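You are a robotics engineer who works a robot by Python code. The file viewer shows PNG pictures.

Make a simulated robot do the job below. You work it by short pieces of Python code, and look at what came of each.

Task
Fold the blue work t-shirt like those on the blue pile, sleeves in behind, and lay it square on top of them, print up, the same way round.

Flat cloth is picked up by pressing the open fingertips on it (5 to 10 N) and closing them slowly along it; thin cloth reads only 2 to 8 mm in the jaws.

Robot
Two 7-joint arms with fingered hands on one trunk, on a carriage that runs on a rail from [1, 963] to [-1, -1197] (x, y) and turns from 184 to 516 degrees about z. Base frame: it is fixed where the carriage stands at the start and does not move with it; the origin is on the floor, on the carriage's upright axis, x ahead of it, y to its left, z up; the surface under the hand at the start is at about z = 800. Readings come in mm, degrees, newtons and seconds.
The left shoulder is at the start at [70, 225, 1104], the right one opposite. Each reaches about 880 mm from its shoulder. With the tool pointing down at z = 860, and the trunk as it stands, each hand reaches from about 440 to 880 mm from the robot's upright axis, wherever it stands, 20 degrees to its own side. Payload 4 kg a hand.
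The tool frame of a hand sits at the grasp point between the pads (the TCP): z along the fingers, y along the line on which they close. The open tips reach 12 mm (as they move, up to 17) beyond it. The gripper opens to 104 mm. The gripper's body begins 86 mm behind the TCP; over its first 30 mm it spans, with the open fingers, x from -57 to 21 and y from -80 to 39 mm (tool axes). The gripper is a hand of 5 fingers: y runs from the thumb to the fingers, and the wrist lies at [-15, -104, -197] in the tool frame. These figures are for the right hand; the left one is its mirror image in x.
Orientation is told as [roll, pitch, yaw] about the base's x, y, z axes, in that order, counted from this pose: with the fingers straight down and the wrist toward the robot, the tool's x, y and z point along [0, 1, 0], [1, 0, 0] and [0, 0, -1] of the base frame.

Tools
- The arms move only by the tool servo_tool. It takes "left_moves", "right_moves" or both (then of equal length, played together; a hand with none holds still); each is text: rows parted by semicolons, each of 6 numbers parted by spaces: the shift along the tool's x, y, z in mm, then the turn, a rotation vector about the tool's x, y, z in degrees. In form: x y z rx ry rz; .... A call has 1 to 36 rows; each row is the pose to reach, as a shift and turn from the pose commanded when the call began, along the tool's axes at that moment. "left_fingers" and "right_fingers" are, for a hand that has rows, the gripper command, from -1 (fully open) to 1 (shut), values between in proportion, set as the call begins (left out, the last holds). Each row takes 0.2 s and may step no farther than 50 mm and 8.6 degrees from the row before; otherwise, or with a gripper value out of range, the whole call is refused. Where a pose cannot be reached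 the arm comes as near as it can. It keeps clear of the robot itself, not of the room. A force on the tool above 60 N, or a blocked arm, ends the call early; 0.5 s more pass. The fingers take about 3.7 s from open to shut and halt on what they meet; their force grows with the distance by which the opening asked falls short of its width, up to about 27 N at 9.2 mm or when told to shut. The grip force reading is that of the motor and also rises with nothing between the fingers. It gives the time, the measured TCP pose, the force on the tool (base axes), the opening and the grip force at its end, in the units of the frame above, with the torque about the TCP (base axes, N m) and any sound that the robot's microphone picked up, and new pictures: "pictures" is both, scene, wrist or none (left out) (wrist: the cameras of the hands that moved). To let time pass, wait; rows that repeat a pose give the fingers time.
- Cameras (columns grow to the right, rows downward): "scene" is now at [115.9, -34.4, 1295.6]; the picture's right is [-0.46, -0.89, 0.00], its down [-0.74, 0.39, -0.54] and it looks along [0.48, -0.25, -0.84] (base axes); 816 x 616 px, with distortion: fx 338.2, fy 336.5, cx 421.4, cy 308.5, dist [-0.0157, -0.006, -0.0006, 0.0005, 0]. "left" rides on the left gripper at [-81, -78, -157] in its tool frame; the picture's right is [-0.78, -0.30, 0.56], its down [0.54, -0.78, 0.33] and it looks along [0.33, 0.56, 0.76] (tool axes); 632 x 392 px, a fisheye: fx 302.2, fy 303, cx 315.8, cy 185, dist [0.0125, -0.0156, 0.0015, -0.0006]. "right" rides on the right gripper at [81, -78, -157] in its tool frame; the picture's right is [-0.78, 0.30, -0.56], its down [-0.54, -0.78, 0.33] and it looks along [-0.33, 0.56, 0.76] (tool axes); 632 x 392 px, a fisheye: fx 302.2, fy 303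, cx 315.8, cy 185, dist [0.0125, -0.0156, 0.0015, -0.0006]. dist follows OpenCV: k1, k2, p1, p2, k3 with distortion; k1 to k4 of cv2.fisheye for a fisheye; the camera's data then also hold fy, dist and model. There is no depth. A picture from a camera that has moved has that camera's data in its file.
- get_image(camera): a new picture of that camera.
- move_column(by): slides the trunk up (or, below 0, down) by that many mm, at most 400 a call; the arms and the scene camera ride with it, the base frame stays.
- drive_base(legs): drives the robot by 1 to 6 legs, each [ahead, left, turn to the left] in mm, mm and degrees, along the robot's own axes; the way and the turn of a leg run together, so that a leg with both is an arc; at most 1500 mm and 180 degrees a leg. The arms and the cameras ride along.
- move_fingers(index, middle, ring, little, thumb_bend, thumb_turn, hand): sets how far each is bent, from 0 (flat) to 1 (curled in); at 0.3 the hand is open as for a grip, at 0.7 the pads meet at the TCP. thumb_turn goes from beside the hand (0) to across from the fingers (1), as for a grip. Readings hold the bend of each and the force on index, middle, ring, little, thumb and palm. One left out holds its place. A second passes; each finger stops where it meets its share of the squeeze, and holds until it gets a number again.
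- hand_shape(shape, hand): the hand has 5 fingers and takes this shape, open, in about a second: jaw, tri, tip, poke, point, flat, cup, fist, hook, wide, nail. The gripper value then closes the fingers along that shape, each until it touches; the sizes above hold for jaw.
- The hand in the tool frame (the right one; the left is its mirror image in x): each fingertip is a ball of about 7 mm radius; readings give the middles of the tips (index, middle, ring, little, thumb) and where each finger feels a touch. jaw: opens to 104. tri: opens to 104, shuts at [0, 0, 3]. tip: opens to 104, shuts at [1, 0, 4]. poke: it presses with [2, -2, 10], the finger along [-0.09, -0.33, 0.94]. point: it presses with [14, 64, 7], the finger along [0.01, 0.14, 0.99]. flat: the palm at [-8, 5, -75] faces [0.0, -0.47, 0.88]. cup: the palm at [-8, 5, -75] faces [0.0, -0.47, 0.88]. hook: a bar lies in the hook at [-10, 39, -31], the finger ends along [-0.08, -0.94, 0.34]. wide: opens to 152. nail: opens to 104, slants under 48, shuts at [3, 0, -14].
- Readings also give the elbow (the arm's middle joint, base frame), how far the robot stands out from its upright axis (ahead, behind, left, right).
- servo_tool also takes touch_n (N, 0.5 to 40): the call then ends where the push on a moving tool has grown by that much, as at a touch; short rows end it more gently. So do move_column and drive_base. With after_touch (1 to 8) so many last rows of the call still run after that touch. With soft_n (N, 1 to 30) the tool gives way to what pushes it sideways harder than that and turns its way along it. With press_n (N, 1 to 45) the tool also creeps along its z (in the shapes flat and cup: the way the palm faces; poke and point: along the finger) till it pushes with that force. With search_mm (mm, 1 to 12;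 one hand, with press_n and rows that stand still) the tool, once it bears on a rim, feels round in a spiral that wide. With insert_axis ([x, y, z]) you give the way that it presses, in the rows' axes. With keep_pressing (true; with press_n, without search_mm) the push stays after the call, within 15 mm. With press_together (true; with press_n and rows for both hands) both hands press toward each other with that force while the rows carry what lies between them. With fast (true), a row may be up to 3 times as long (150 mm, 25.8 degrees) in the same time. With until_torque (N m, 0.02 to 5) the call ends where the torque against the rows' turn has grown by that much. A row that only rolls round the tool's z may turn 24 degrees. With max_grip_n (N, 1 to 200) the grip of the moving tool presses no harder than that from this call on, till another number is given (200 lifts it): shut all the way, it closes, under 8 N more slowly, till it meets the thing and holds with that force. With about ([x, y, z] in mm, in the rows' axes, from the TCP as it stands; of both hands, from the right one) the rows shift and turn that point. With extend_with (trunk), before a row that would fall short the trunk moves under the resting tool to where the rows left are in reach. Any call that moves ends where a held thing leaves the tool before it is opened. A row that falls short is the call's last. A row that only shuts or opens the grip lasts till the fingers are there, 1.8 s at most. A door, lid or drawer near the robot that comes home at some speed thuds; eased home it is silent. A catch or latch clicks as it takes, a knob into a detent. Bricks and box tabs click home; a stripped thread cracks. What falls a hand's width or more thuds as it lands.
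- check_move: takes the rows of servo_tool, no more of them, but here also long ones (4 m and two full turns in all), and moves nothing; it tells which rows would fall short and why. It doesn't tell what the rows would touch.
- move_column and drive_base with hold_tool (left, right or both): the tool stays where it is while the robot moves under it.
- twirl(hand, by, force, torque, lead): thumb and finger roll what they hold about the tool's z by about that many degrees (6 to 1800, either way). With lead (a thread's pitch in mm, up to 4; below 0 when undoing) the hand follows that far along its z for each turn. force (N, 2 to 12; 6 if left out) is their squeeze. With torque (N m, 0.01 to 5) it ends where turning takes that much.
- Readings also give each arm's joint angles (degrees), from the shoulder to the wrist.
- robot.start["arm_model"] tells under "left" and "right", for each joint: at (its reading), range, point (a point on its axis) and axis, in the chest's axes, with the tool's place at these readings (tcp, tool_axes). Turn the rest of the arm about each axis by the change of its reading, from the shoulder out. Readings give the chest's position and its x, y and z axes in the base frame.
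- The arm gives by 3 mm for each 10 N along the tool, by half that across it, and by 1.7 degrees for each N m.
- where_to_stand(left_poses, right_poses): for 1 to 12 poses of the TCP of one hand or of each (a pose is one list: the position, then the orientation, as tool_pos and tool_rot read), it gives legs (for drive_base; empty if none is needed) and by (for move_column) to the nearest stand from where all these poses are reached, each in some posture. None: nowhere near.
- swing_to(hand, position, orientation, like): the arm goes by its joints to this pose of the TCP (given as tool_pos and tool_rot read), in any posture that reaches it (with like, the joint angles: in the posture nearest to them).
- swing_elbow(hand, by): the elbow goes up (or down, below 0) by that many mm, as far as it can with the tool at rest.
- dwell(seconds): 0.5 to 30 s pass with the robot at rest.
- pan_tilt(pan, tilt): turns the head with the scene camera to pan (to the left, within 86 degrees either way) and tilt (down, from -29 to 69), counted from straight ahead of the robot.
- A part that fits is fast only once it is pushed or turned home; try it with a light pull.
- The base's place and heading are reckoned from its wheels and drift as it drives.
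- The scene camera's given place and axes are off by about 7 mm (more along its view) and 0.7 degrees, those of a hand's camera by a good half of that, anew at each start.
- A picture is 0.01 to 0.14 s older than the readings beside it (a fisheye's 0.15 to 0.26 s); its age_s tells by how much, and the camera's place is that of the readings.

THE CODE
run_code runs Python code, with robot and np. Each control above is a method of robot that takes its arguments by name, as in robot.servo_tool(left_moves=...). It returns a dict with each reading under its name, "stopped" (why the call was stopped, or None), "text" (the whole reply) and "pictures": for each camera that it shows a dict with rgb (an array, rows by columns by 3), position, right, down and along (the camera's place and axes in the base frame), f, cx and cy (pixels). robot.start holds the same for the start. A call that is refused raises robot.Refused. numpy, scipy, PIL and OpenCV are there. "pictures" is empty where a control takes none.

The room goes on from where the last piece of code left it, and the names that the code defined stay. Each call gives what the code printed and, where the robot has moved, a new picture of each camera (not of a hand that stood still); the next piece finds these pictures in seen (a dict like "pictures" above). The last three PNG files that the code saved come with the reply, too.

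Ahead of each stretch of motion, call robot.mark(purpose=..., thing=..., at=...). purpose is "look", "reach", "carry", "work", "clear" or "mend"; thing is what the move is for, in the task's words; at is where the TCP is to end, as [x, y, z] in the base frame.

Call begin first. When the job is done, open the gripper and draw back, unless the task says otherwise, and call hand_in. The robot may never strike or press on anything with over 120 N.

Request:
begin()

```text
The code runs in /workdir/runs/start0.
t: 0.0
left_tool_pos: [605.7, 52.2, 1069.9]
left_tool_rot: [-0.1, 0.1, 0.1]
left_wrist_force: [0.0, 0.0, 0.0]
left_ft_torque: [0.0, 0.0, 0.0]
left_opening: 103.7
left_grasp_force: 0.1
left_shape: jaw
left_bend: [0.3, 0.3, 0.3, 0.3, 0.3, 0.97]
left_finger forces: [0.1, 0.0, 0.1, 0.0, 0.0, 0.0]
left_fingertips: [[-6.0, 58.7, 2.9], [10.7, 59.3, 3.7], [28.3, 60.2, -0.5], [43.3, 56.7, -18.5], [0.3, -59.0, 2.2]]
left_joint angles: [95.0, 22.7, -68.5, 92.0, 60.8, -97.9, 61.7]
left_elbow: [389.0, 339.0, 1140.0]
right_tool_pos: [459.9, -423.1, 1102.2]
right_tool_rot: [0.0, 0.0, 0.0]
right_wrist_force: [0.0, 0.0, 0.0]
right_ft_torque: [0.0, 0.0, 0.0]
right_opening: 103.7
right_grasp_force: 0.0
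right_shape: jaw
right_bend: [0.3, 0.3, 0.3, 0.3, 0.3, 0.97]
right_finger forces: [0.1, 0.0, 0.0, 0.0, 0.0, 0.0]
right_fingertips: [[5.6, 57.7, 2.9], [-10.8, 59.5, 4.0], [-28.2, 59.1, 0.0], [-43.7, 56.4, -19.2], [-0.4, -58.9, 1.8]]
right_joint angles: [58.3, 74.6, -14.0, 111.2, -100.7, 102.4, -155.3]
right_elbow: [161.0, -552.0, 1071.0]
trunk travel left (down, up): [-599.0, 341.0]
robot x, y, heading: [0.0, 0.9, 0.1]
stands out: [680.0, 230.0, 1180.0, 1420.0]
chest position: [0.0, -0.0, 1104.5]
chest axes: [[1.0, 0.0, 0.0], [0.0, 1.0, 0.0], [0.0, 0.0, 1.0]]
head pan, tilt: [-27.6, 57.1]
at 0 s; pictures: scene, right, left
```

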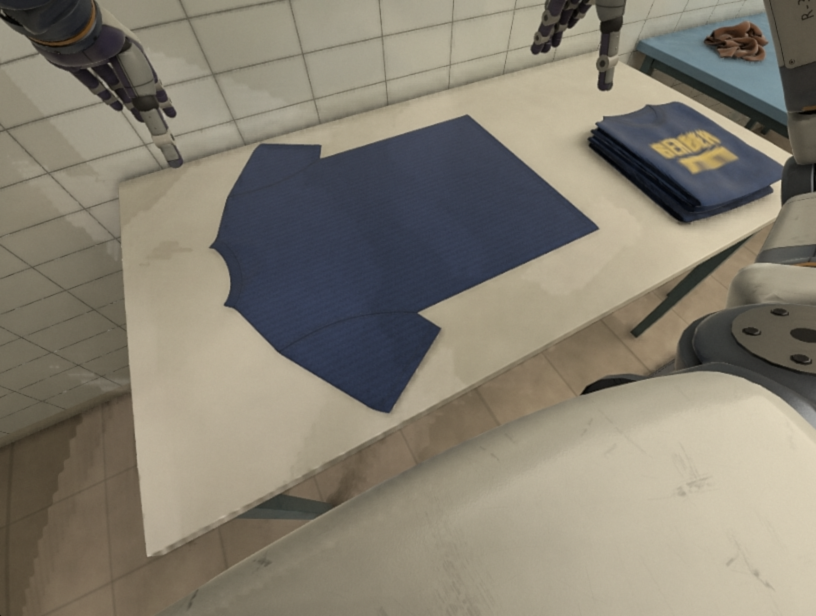

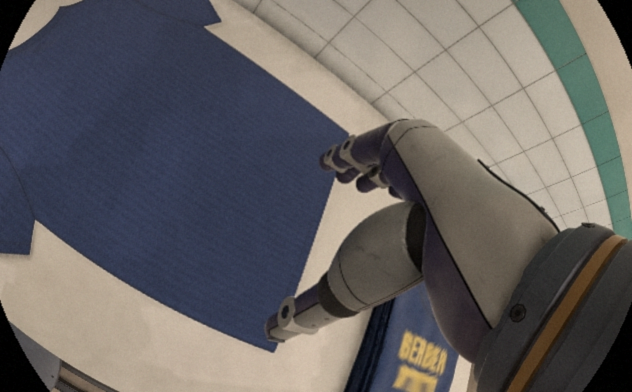

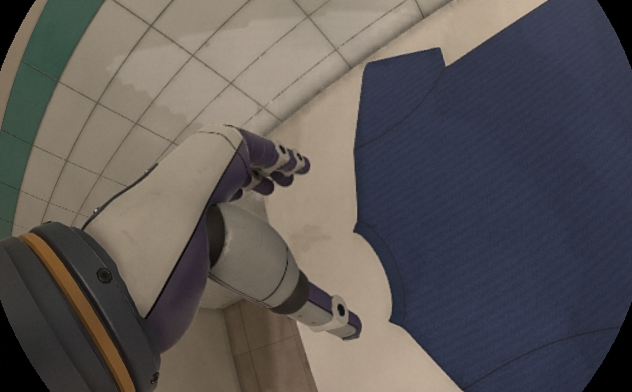

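```python
import numpy as np, cv2, json
from PIL import Image
print(robot.start.keys())
P0=robot.start['pictures']
for k,v in P0.items():
    print(k,{a:(b if a!='rgb' else b.shape) for a,b in v.items()})
print(json.dumps(robot.start['arm_model'],default=str))
def save(img,name,s=1):
    im=Image.fromarray(img)
    if s!=1: im=im.resize((int(im.width*s),int(im.height*s)),Image.LANCZOS)
    im.save(name)
save(P0['scene']['rgb'],'s.png',2)
save(P0['scene']['rgb'][70:250,560:816],'pile.png',5)
```

```text
dict_keys(['stopped', 'text', 't', 'left_tool_pos', 'left_tool_rot', 'left_wrist_force', 'left_ft_torque', 'left_opening', 'left_grasp_force', 'left_shape', 'left_bend', 'left_finger forces', 'left_fingertips', 'left_joint angles', 'left_elbow', 'right_tool_pos', 'right_tool_rot', 'right_wrist_force', 'right_ft_torque', 'right_opening', 'right_grasp_force', 'right_shape', 'right_bend', 'right_finger forces', 'right_fingertips', 'right_joint angles', 'right_elbow', 'trunk travel left (down, up)', 'robot x, y, heading', 'stands out', 'chest position', 'chest axes', 'head pan, tilt', 'pictures', 'arm_model'])
scene {'position': array([ 115.9,  -34.4, 1295.6]), 'right': array([-0.4634, -0.8861,  0.    ]), 'down': array([-0.7444,  0.3893, -0.5425]), 'along': array([ 0.4807, -0.2514, -0.84  ]), 'f': 338.2, 'cx': 421.4, 'cy': 308.5, 'fy': 336.5, 'dist': array([-0.0157, -0.006 , -0.0006,  0.0005,  0.    ]), 'model': 'radial', 'age_s': 0.019, 'rgb': (616, 816, 3)}
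right {'position': array([ 381.2, -342.1, 1259.5]), 'right': array([ 0.2944, -0.7763,  0.5575]), 'down': array([-0.7763, -0.5345, -0.3343]), 'along': array([ 0.5575, -0.3344, -0.7599]), 'f': 302.2, 'cx': 315.8, 'cy': 185.0, 'fy': 303.0, 'dist': array([ 0.0125, -0.0156,  0.0015, -0.0006]), 'model': 'fisheye', 'age_s': 0.209, 'rgb': (392, 632, 3)}
left {'position': array([ 527.8,  -29.3, 1226.7]), 'right': array([-0.2954, -0.7767, -0.5562]), 'down': array([-0.7769,  0.5342, -0.3334]), 'along': array([ 0.5562,  0.3337, -0.7612]), 'f': 302.2, 'cx': 315.8, 'cy': 185.0, 'fy': 303.0, 'dist': array([ 0.0125, -0.0156,  0.0015, -0.0006]), 'model': 'fisheye', 'age_s': 0.234, 'rgb': (392, 632, 3)}
{"left": {"at": [94.96, 22.7, -68.48, 92.02, 60.76, -97.93, 61.71], "range": [[-66.0, 170.0], [-23.0, 147.0], [-147.0, 147.0], [2.0, 144.0], [-164.0, 164.0], [-115.0, 115.0], [-172.0, 172.0]], "point": [[70.0, 155.0, 0.0], [70.0, 225.0, 0.0], [163.7, 264.3, 8.1], [389.0, 339.0, 35.1], [437.6, 256.9, 77.2], [501.4, 67.3, 162.8], [534.5, 67.3, 118.9]], "axis": [[0.0, -1.0, 0.0], [-0.0865, 0.0, 0.9963], [-0.9191, -0.3859, -0.0798], [0.2215, -0.3383, -0.9146], [-0.2933, 0.8714, -0.3934], [-0.7033, -0.4753, -0.5286], [-0.6009, 0.0002, 0.7993]], "slides": [false, false, false, false, false, false, false], "tcp": [605.7, 52.2, -34.5], "tool_axes": [[-0.0012, 1.0, -0.0011], [1.0, 0.0012, -0.0012], [-0.0011, -0.0011, -1.0]]}, "right": {"at": [58.25, 74.61, -13.95, 111.25, -100.72, 102.42, -155.25], "range": [[-66.0, 170.0], [-23.0, 147.0], [-147.0, 147.0], [2.0, 144.0], [-164.0, 164.0], [-115.0, 115.0], [-172.0, 172.0]], "point": [[70.0, -155.0, 0.0], [70.0, -225.0, 0.0], [93.0, -323.4, -14.2], [160.9, -551.5, -33.4], [229.4, -527.2, 41.3], [355.3, -438.2, 194.9], [388.4, -438.2, 151.0]], "axis": [[0.0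, -1.0, 0.0], [-0.5262, 0.0, -0.8504], [0.2256, -0.9642, -0.1396], [-0.6688, -0.2575, 0.6974], [0.5784, 0.409, 0.7058], [-0.3344, 0.9081, -0.2522], [0.6022, 0.0001, -0.7983]], "slides": [false, false, false, false, false, false, false], "tcp": [459.9, -423.2, -2.3], "tool_axes": [[-0.0002, 1.0, -0.0001], [1.0, 0.0002, 0.0005], [0.0005, -0.0001, -1.0]]}}
at 0 s; pictures: s.png, pile.png
```

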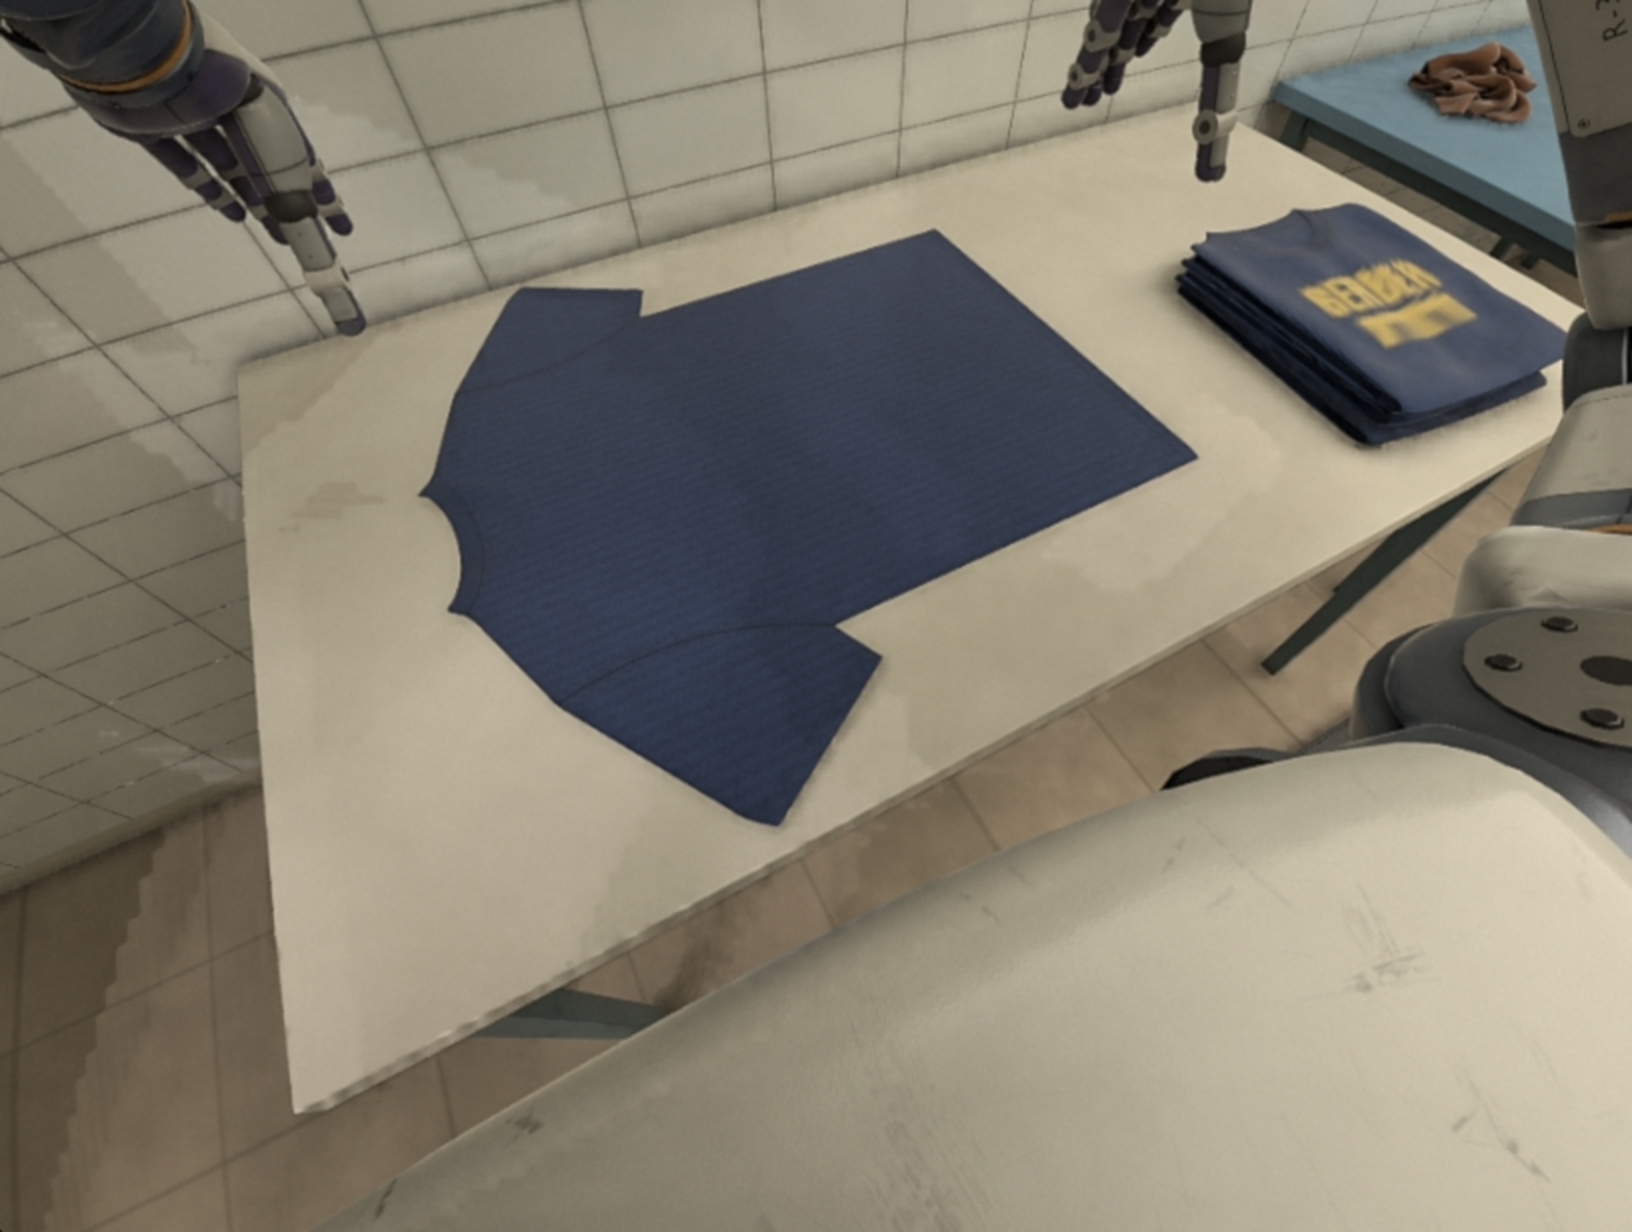

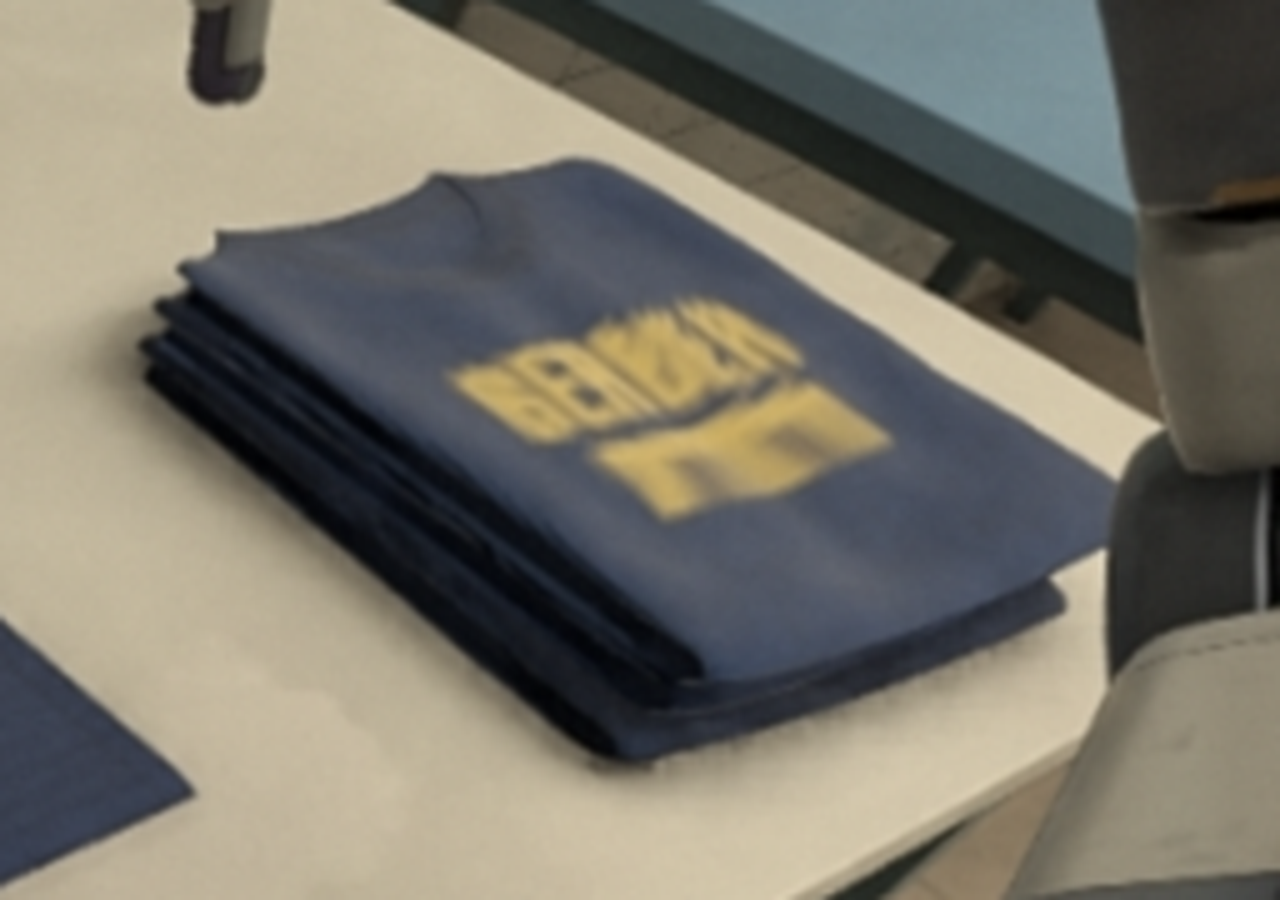

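```python
def proj(cam,Pw):
    Pw=np.asarray(Pw,float); sh=Pw.shape[:-1]
    d=Pw.reshape(-1,3)-cam['position']
    X=d@cam['right'];Y=d@cam['down'];Z=d@cam['along']
    k=cam['dist']
    if cam['model']=='fisheye':
        r=np.hypot(X,Y); th=np.arctan2(r,Z)
        td=th*(1+k[0]*th**2+k[1]*th**4+k[2]*th**6+k[3]*th**8)
        x=X/np.maximum(r,1e-9)*td;y=Y/np.maximum(r,1e-9)*td
        bad=th>1.4
    else:
        x=X/Z;y=Y/Z;r2=x*x+y*y
        ra=1+k[0]*r2+k[1]*r2**2+k[4]*r2**3
        x,y=x*ra+2*k[2]*x*y+k[3]*(r2+2*x*x), y*ra+k[2]*(r2+2*y*y)+2*k[3]*x*y
        bad=(Z<=0)|(r2>4)
    u=cam['f']*x+cam['cx'];v=cam['fy']*y+cam['cy']
    u[bad]=-1e4;v[bad]=-1e4
    return np.stack([u,v],-1).reshape(sh+(2,))
def ray(cam,u,v):
    K=np.array([[cam['f'],0,cam['cx']],[0,cam['fy'],cam['cy']],[0,0,1.]])
    p=np.array([[[u,v]]],float)
    if cam['model']=='fisheye': n=cv2.fisheye.undistortPoints(p,K,np.array(cam['dist'][:4],float))[0,0]
    else: n=cv2.undistortPoints(p,K,np.array(cam['dist'],float))[0,0]
    d=n[0]*cam['right']+n[1]*cam['down']+cam['along']
    return d/np.linalg.norm(d)
def hit(cam,u,v,z=800):
    d=ray(cam,u,v);o=cam['position']
    return o+d*(z-o[2])/d[2]
def tri(obs):
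    A=np.zeros((3,3));b=np.zeros(3)
    for cam,u,v in obs:
        d=ray(cam,u,v);M=np.eye(3)-np.outer(d,d);A+=M;b+=M@cam['position']
    p=np.linalg.solve(A,b)
    return p,[np.round(proj(c,p)-[u,v],1) for c,u,v in obs]
def ortho(cam,z=800,xr=(150,1050),yr=(-1150,350),s=1.0,grid=100,gain=1.0):
    # image up = +x, image right = -y
    xs=np.arange(xr[1],xr[0],-1/s);ys=np.arange(yr[1],yr[0],-1/s)
    Y,X=np.meshgrid(ys,xs)
    uv=proj(cam,np.stack([X,Y,np.full_like(X,z)],-1)).astype(np.float32)
    im=cv2.remap(cam['rgb'],uv[...,0],uv[...,1],cv2.INTER_CUBIC)
    if gain!=1: im=np.clip(255*(im/255.)**(1/gain),0,255).astype(np.uint8)
    im=np.ascontiguousarray(im)
    if grid:
        ov=im.copy()
        for x in range(int(np.ceil(xr[0]/grid))*grid,xr[1],grid):
            r=int((xr[1]-x)*s);cv2.line(ov,(0,r),(im.shape[1],r),(255,60,60),1);cv2.putText(im,str(x),(2,r-2),0,0.45,(255,0,0),1);cv2.putText(ov,str(x),(2,r-2),0,0.45,(255,0,0),1)
        for y in range(int(np.ceil(yr[0]/grid))*grid,yr[1],grid):
            c=int((yr[1]-y)*s);cv2.line(ov,(c,0),(c,im.shape[0]),(255,60,60),1);cv2.putText(im,str(y),(c+2,12),0,0.45,(255,0,0),1);cv2.putText(ov,str(y),(c+2,12),0,0.45,(255,0,0),1)
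        im=cv2.addWeighted(im,0.65,ov,0.35,0)
    return im
save(ortho(P0['scene'],gain=1.3),'o1.png');save(ortho(P0['right'],gain=1.3),'o2.png');save(ortho(P0['left'],gain=1.3),'o3.png')
```

```text
at 0 s; pictures: o1.png, o2.png, o3.png
```

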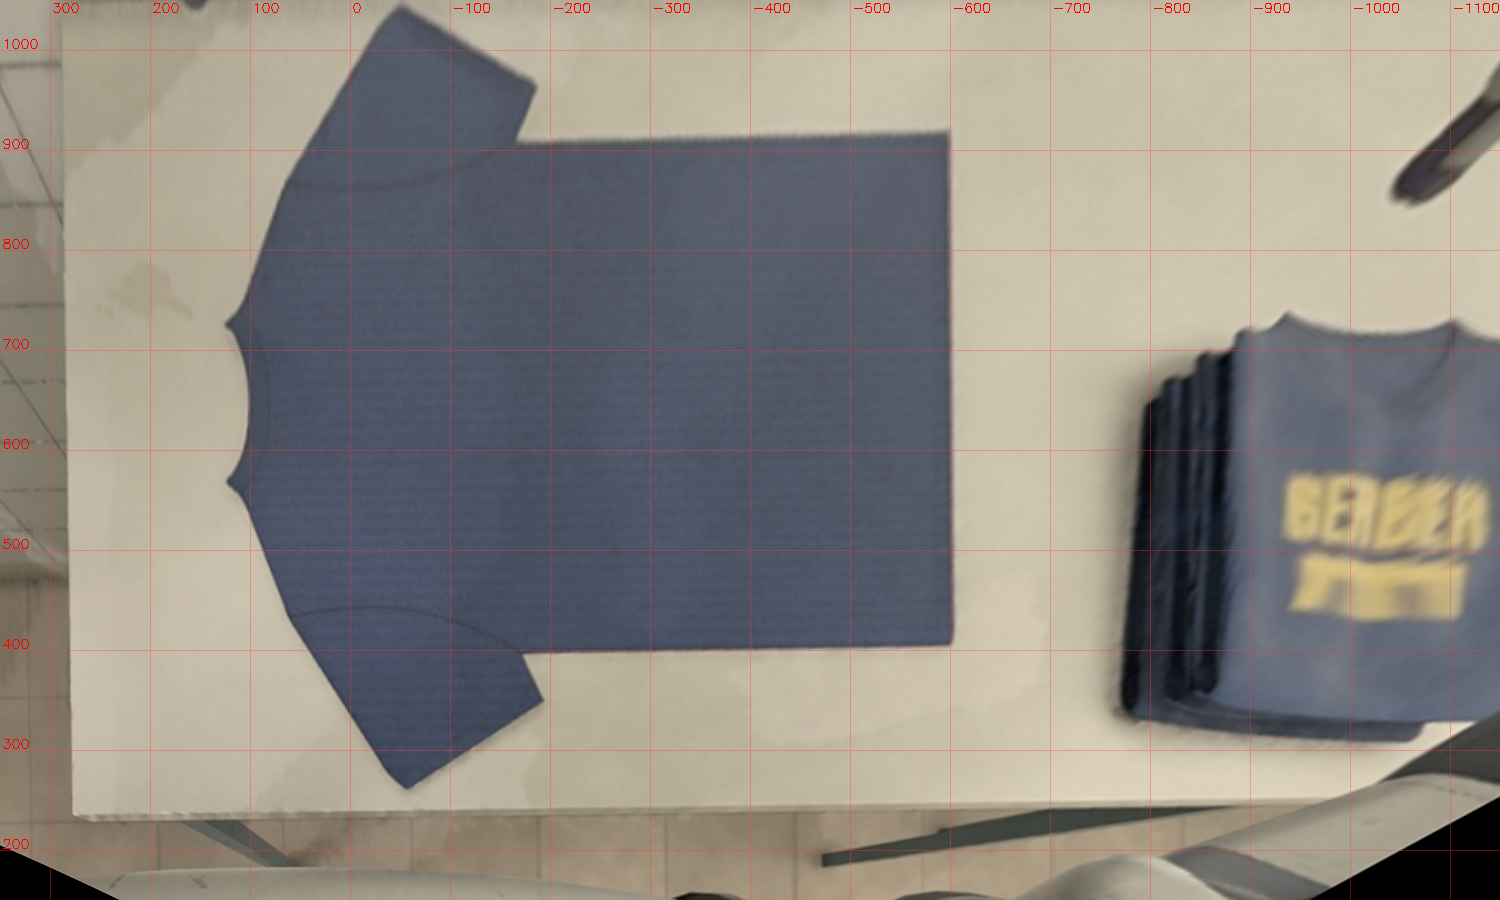

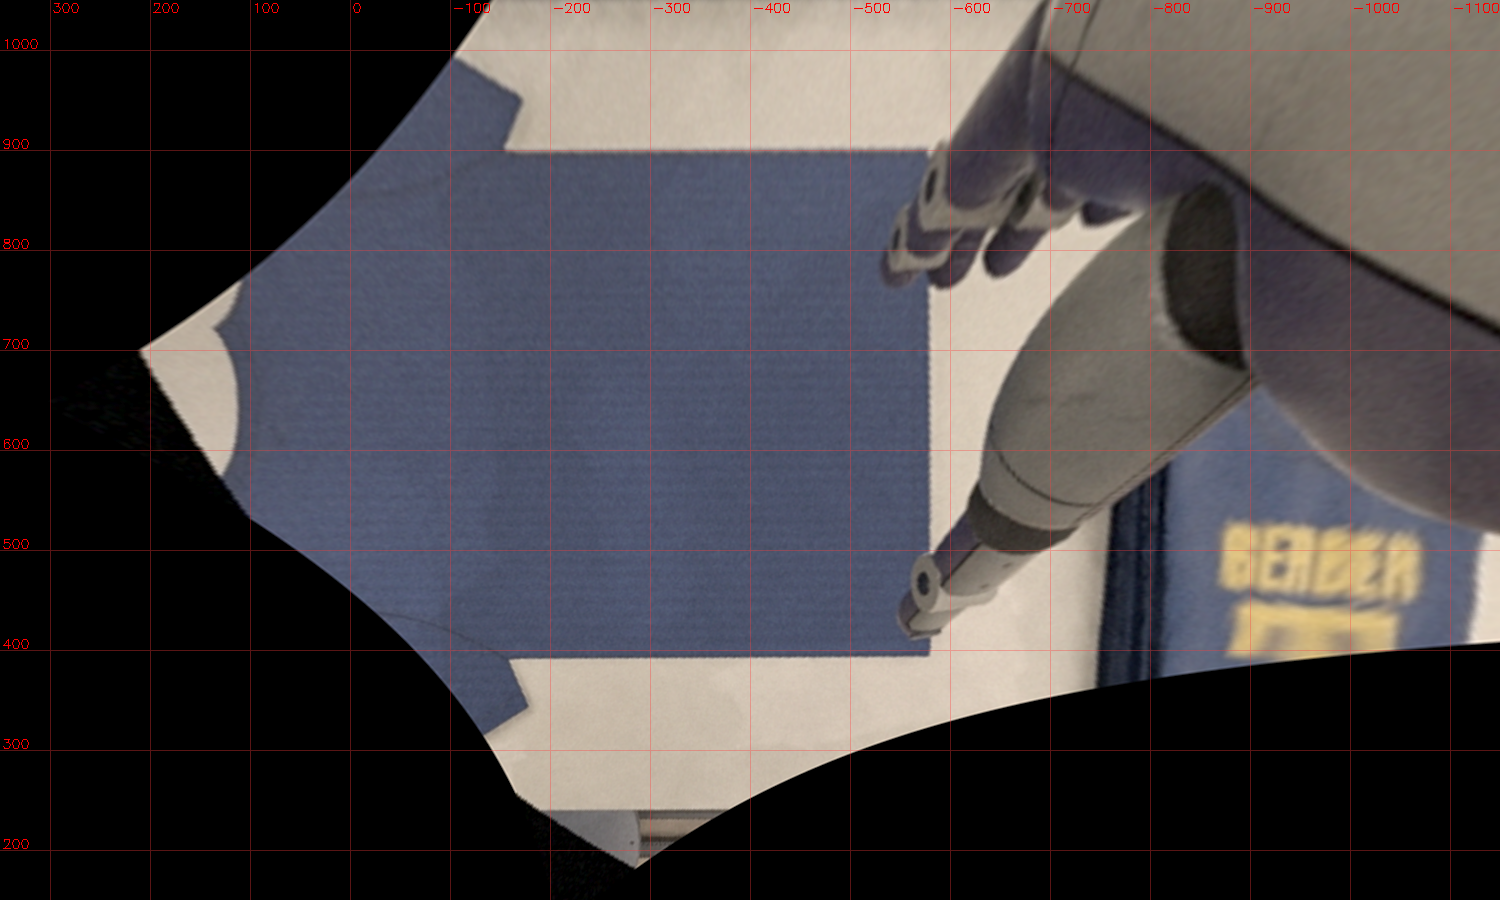

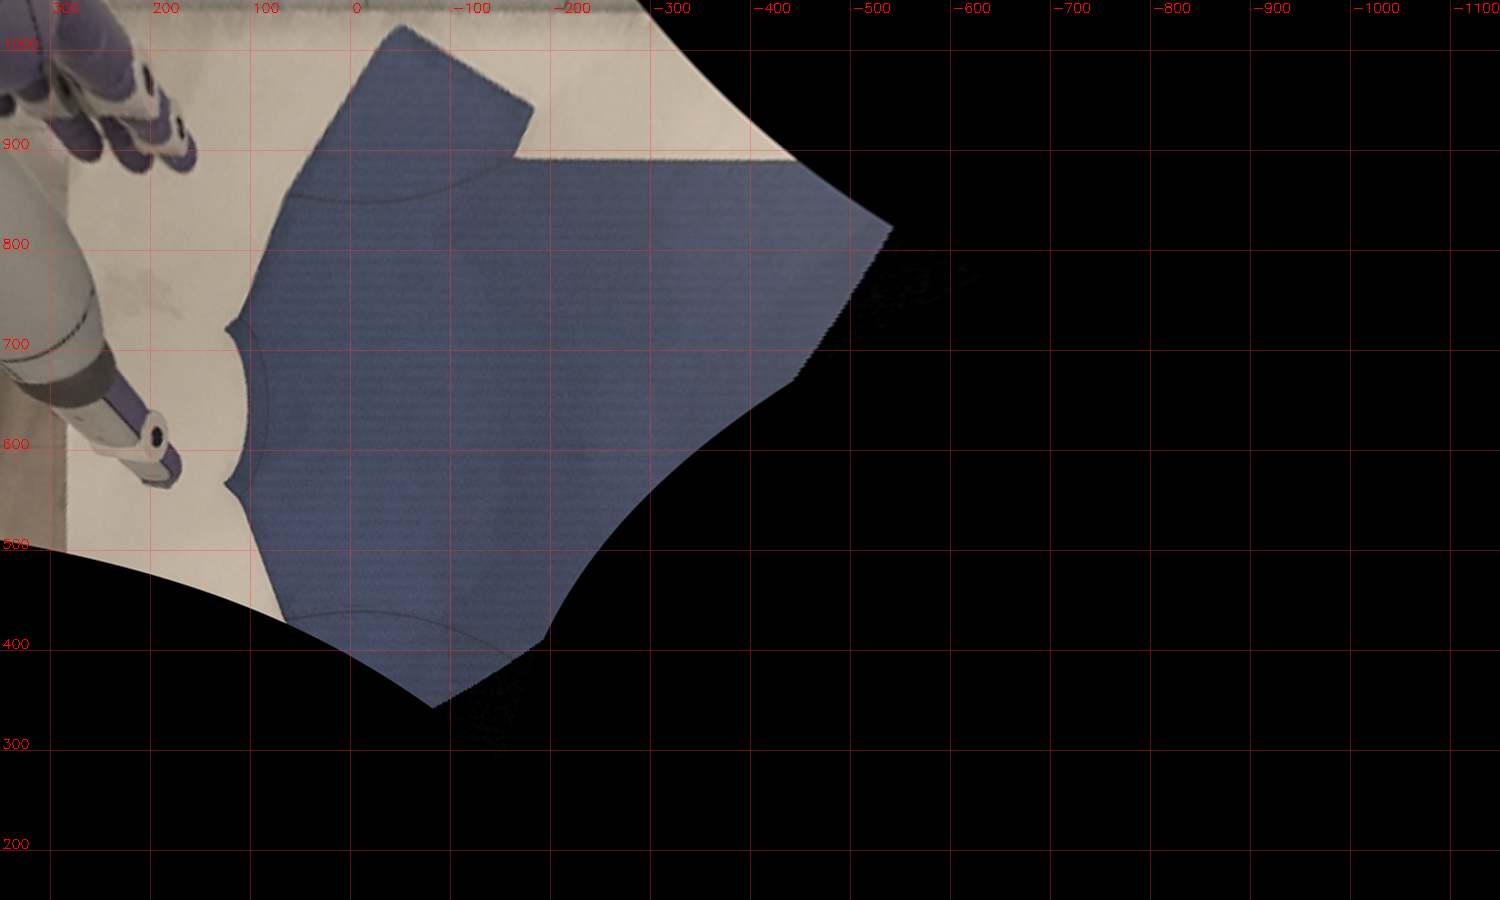

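```python
save(P0['right']['rgb'][270:392,320:500],'rp.png',7)
def stretch(im,g=1.6): return np.clip(255*(im/255.)**(1/g),0,255).astype(np.uint8)
save(stretch(P0['scene']['rgb'][90:235,575:795],2.0),'pile.png',7)
# average several still pictures to lower the grain
ims=[robot.get_image(camera='scene') for i in range(4)]
print(ims[0].keys())
```

```text
dict_keys(['stopped', 'text', 'taken', 'pictures'])
at 0 s; pictures: rp.png, pile.png
```

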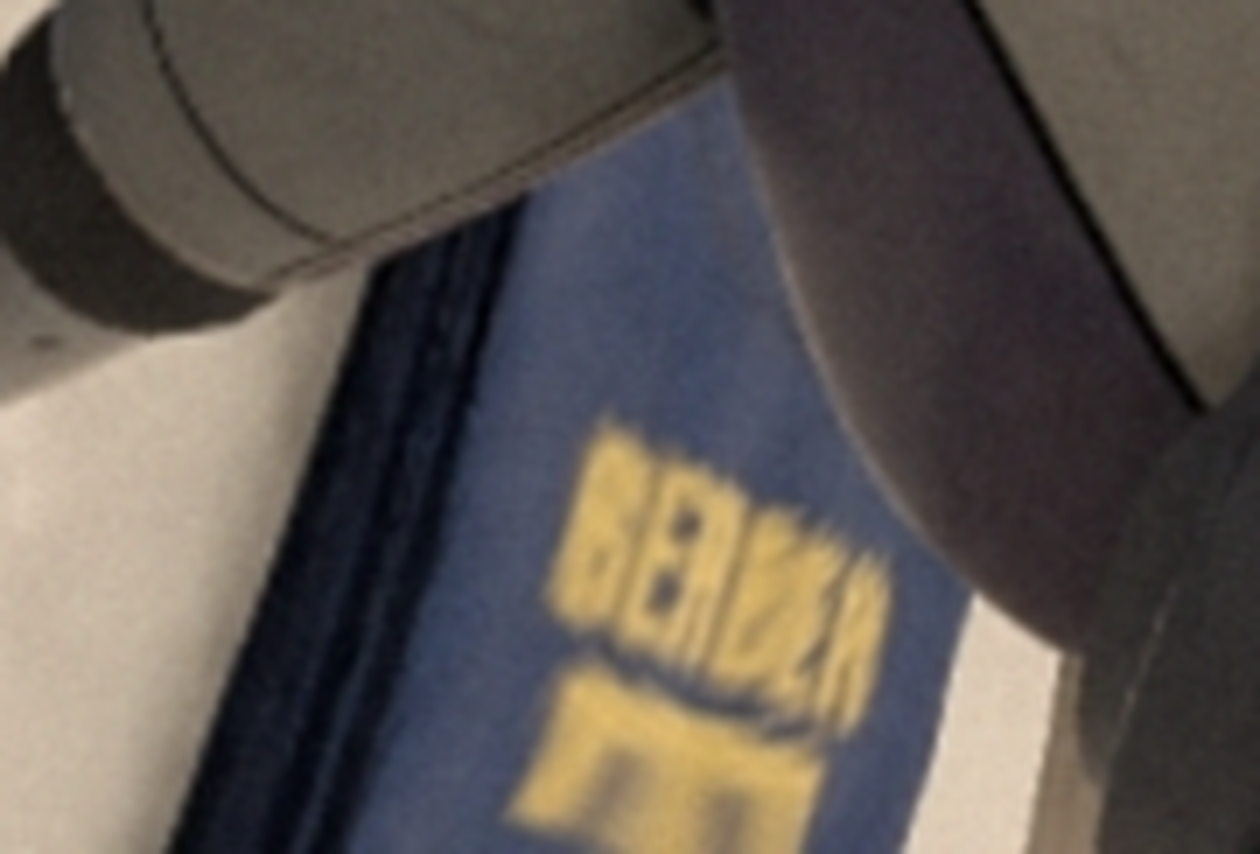

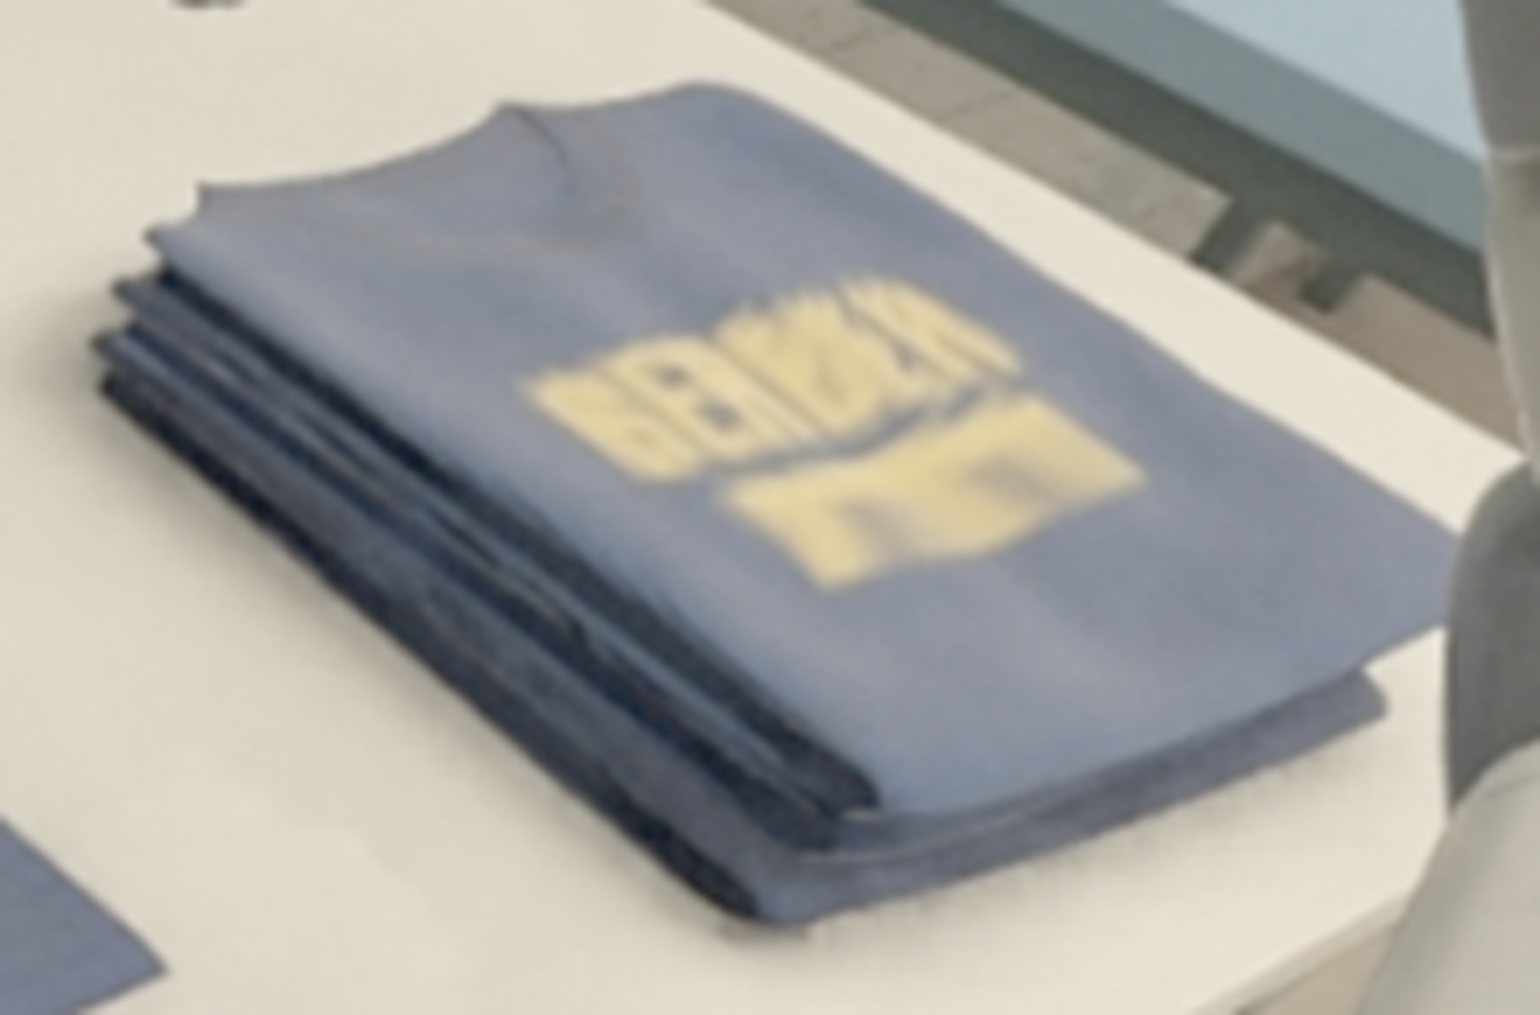

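```python
from scipy.spatial.transform import Rotation as Rot
from scipy.optimize import least_squares
# corner positions read off the z=800 top-down views -> back to pixels
def o2p(cam,c,r): return proj(cam,[1050-r,350-c,800.])
S,Rr,L=P0['scene'],P0['right'],P0['left']
obs={
'colF':{'scene':(225,324),'right':(213,328),'left':(224,329)},
'colN':{'scene':(227,481),'left':(224,483)},
'slF1':{'scene':(402,5),'left':(402,25)},
'slF2':{'scene':(538,86),'right':(523,100),'left':(534,108)},
'pitF':{'scene':(516,142),'right':(504,151),'left':(513,158)},
'pitN':{'scene':(523,654),'right':(509,659)},
'slN2':{'scene':(544,701),'right':(529,707)},
'hemN':{'scene':(953,644),'right':(930,655)},
'hemF':{'scene':(950,130),'right':(929,149)},
'shN':{'scene':(289,616),'left':(285,620)},
}
px={n:{c:o2p(P0[c],*p) for c,p in o.items()} for n,o in obs.items()}
def adj(cam,p):
    c=dict(cam);M=np.stack([cam['right'],cam['down'],cam['along']],1)
    c['position']=cam['position']+M@p[:3]
    M2=M@Rot.from_rotvec(np.radians(p[3:6])).as_matrix()
    c['right'],c['down'],c['along']=M2.T
    return c
names=list(px);cn=['scene','right','left']
def res(x):
    cams={c:adj(P0[c],x[6*i:6*i+6]) for i,c in enumerate(cn)}
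    z=x[18];r=[]
    for j,n in enumerate(names):
        p=np.r_[x[19+2*j:21+2*j],z]
        for c,uv in px[n].items(): r+=list((proj(cams[c],p)-uv)/0.6)
    for i,s in enumerate([1,.55,.55]): r+=list(x[6*i:6*i+3]/(np.array([4,4,6])*s))+list(x[6*i+3:6*i+6]/(0.45*s))
    r.append((z-802)/5)
    return np.array(r)
x0=np.r_[np.zeros(18),802,np.concatenate([hit(S,*px[n]['scene'])[:2] for n in names])]
o=least_squares(res,x0);x=o.x
print(np.round(x[:18].reshape(3,6),2),x[18],o.cost)
CAL={c:x[6*i:6*i+6] for i,c in enumerate(cn)}
for j,n in enumerate(names): print(n,np.round(x[19+2*j:21+2*j],1))
Sc,Rc,Lc=[adj(P0[c],CAL[c]) for c in cn]
print('slN1',hit(Sc,*o2p(S,407,789),x[18]))
def a(u,v): return (575+(u+.5)/7-.5,90+(v+.5)/7-.5)
def b(u,v): return (320+(u+.5)/7-.5,270+(v+.5)/7-.5)
for p,q in [((522,382),(603,425)),((670,377),(688,523)),((718,412),(662,595)),((828,588),(508,820)),((722,492),(560,675)),((1035,392),(825,765))]:
    print(tri([(Sc,*a(*p)),(Rc,*b(*q))]))
for n,p,z in [('bot near-left',(770,922),803),('bot near-right',(1388,712),806),('bot far-left',(100,388),803)]: print(n,hit(Sc,*a(*p),z))
```

```text
[[-3.17  0.11  3.7  -0.5  -0.21  0.53]
 [ 0.96  1.09  2.92 -0.16  0.02  0.01]
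 [-0.98  0.93 -1.56 -0.03 -0.13 -0.2 ]] 804.5553443161542 6.445417340715094
colF [718.2 126.2]
colN [565.2 125.6]
slF1 [1022.9  -49.4]
slF2 [ 940.4 -180.7]
pitF [ 890.1 -160.4]
pitN [ 391.1 -164.4]
slN2 [ 344.2 -184.3]
hemN [ 394.7 -579.6]
hemF [ 891.7 -578.6]
shN [430.2  64.8]
slN1 [259.59607672 -50.0362692  804.55534432]
(array([ 508.25605181, -810.37848298,  857.41677965]), [array([ 0.7, -0.2]), array([-0.4, -0.5])])
(array([ 490.60643347, -861.51704817,  854.68225373]), [array([ 0.9, -0.3]), array([-0.5, -0.5])])
(array([ 466.07575676, -850.04705753,  859.67507361]), [array([ 0.9, -0.3]), array([-0.5, -0.5])])
(array([ 392.17892842, -811.59600817,  855.95153681]), [array([ 0.9, -0.3]), array([-0.5, -0.5])])
(array([ 434.76616632, -810.53098588,  862.35263405]), [array([ 0.7, -0.2]), array([-0.4, -0.4])])
(array([ 427.7728368 , -956.59995904,  858.24364082]), [array([ 0.9, -0.4]), array([-0.5, -0.4])])
bot near-left [ 326.86342865 -752.18059337  803.        ]
bot near-right [  296.3743986  -1010.96066113   806.        ]
bot far-left [ 624.86231181 -767.36886757  803.        ]
at 0 s; pictures: none, as the robot has not moved
```

```python
save(ortho(Sc,z=856,xr=(220,760),yr=(-1150,-650),s=2,grid=50,gain=1.7),'o1.png')
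save(ortho(Rc,z=856,xr=(220,760),yr=(-1150,-650),s=2,grid=50,gain=1.7),'o2.png')
AM=robot.start['arm_model']
R0=np.array([[0,1,0],[1,0,0],[0,0,-1.]]).T
def Rm(rpy): return Rot.from_euler('xyz',rpy,degrees=True).as_matrix()@R0
def rpy(R): return Rot.from_matrix(R@R0.T).as_euler('xyz',degrees=True)
def fk(h,q,allp=False):
    m=AM[h];R=np.eye(3);t=np.zeros(3);pts=[]
    for i in range(7):
        ax=np.array(m['axis'][i]);p=np.array(m['point'][i])
        pts.append(R@p+t)
        Ri=Rot.from_rotvec(ax/np.linalg.norm(ax)*np.radians(q[i]-m['at'][i])).as_matrix()
        t=R@(p-Ri@p)+t;R=R@Ri
    out=(R@np.array(m['tcp'])+t,R@np.array(m['tool_axes']).T)
    return out+(pts,) if allp else out
def ik(h,p,R,q0,margin=3):
    rg=np.array(AM[h]['range']);lo=rg[:,0]+margin;hi=rg[:,1]-margin
    q0=np.clip(q0,lo+1e-3,hi-1e-3)
    def f(q):
        pp,RR=fk(h,q)
        return np.r_[pp-p,Rot.from_matrix(RR@R.T).as_rotvec()*200,(q-q0)*0.01]
    o=least_squares(f,q0,bounds=(lo,hi),max_nfev=60)
    return o.x,np.linalg.norm(o.fun[:6])
for h in ['left','right']:
    print(h,np.round(fk(h,np.zeros(7),True)[2],0))
print(robot.where_to_stand(left_poses=[[325,-107,812,0,0,0],[675,-107,820,0,0,0]],right_poses=[[420,-545,812,0,0,0],[580,-545,820,0,0,0]]))
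```

```text
left [[  70.  155.    0.]
 [  70.  225.    0.]
 [  70.  225. -102.]
 [  90.  225. -340.]
 [  70.  225. -442.]
 [  70.  225. -660.]
 [  70.  225. -715.]]
right [[  70. -155.    0.]
 [  70. -225.    0.]
 [  70. -225. -102.]
 [  90. -225. -340.]
 [  70. -225. -442.]
 [  70. -225. -660.]
 [  70. -225. -715.]]
{'stopped': None, 'text': 'legs: [[-0.2, -151.0, 0.0]]\nby: 0.0', 'legs': [[-0.2, -151.0, 0.0]], 'by': 0.0, 'pictures': {}}
at 0 s; pictures: scene, o1.png, o2.png
```

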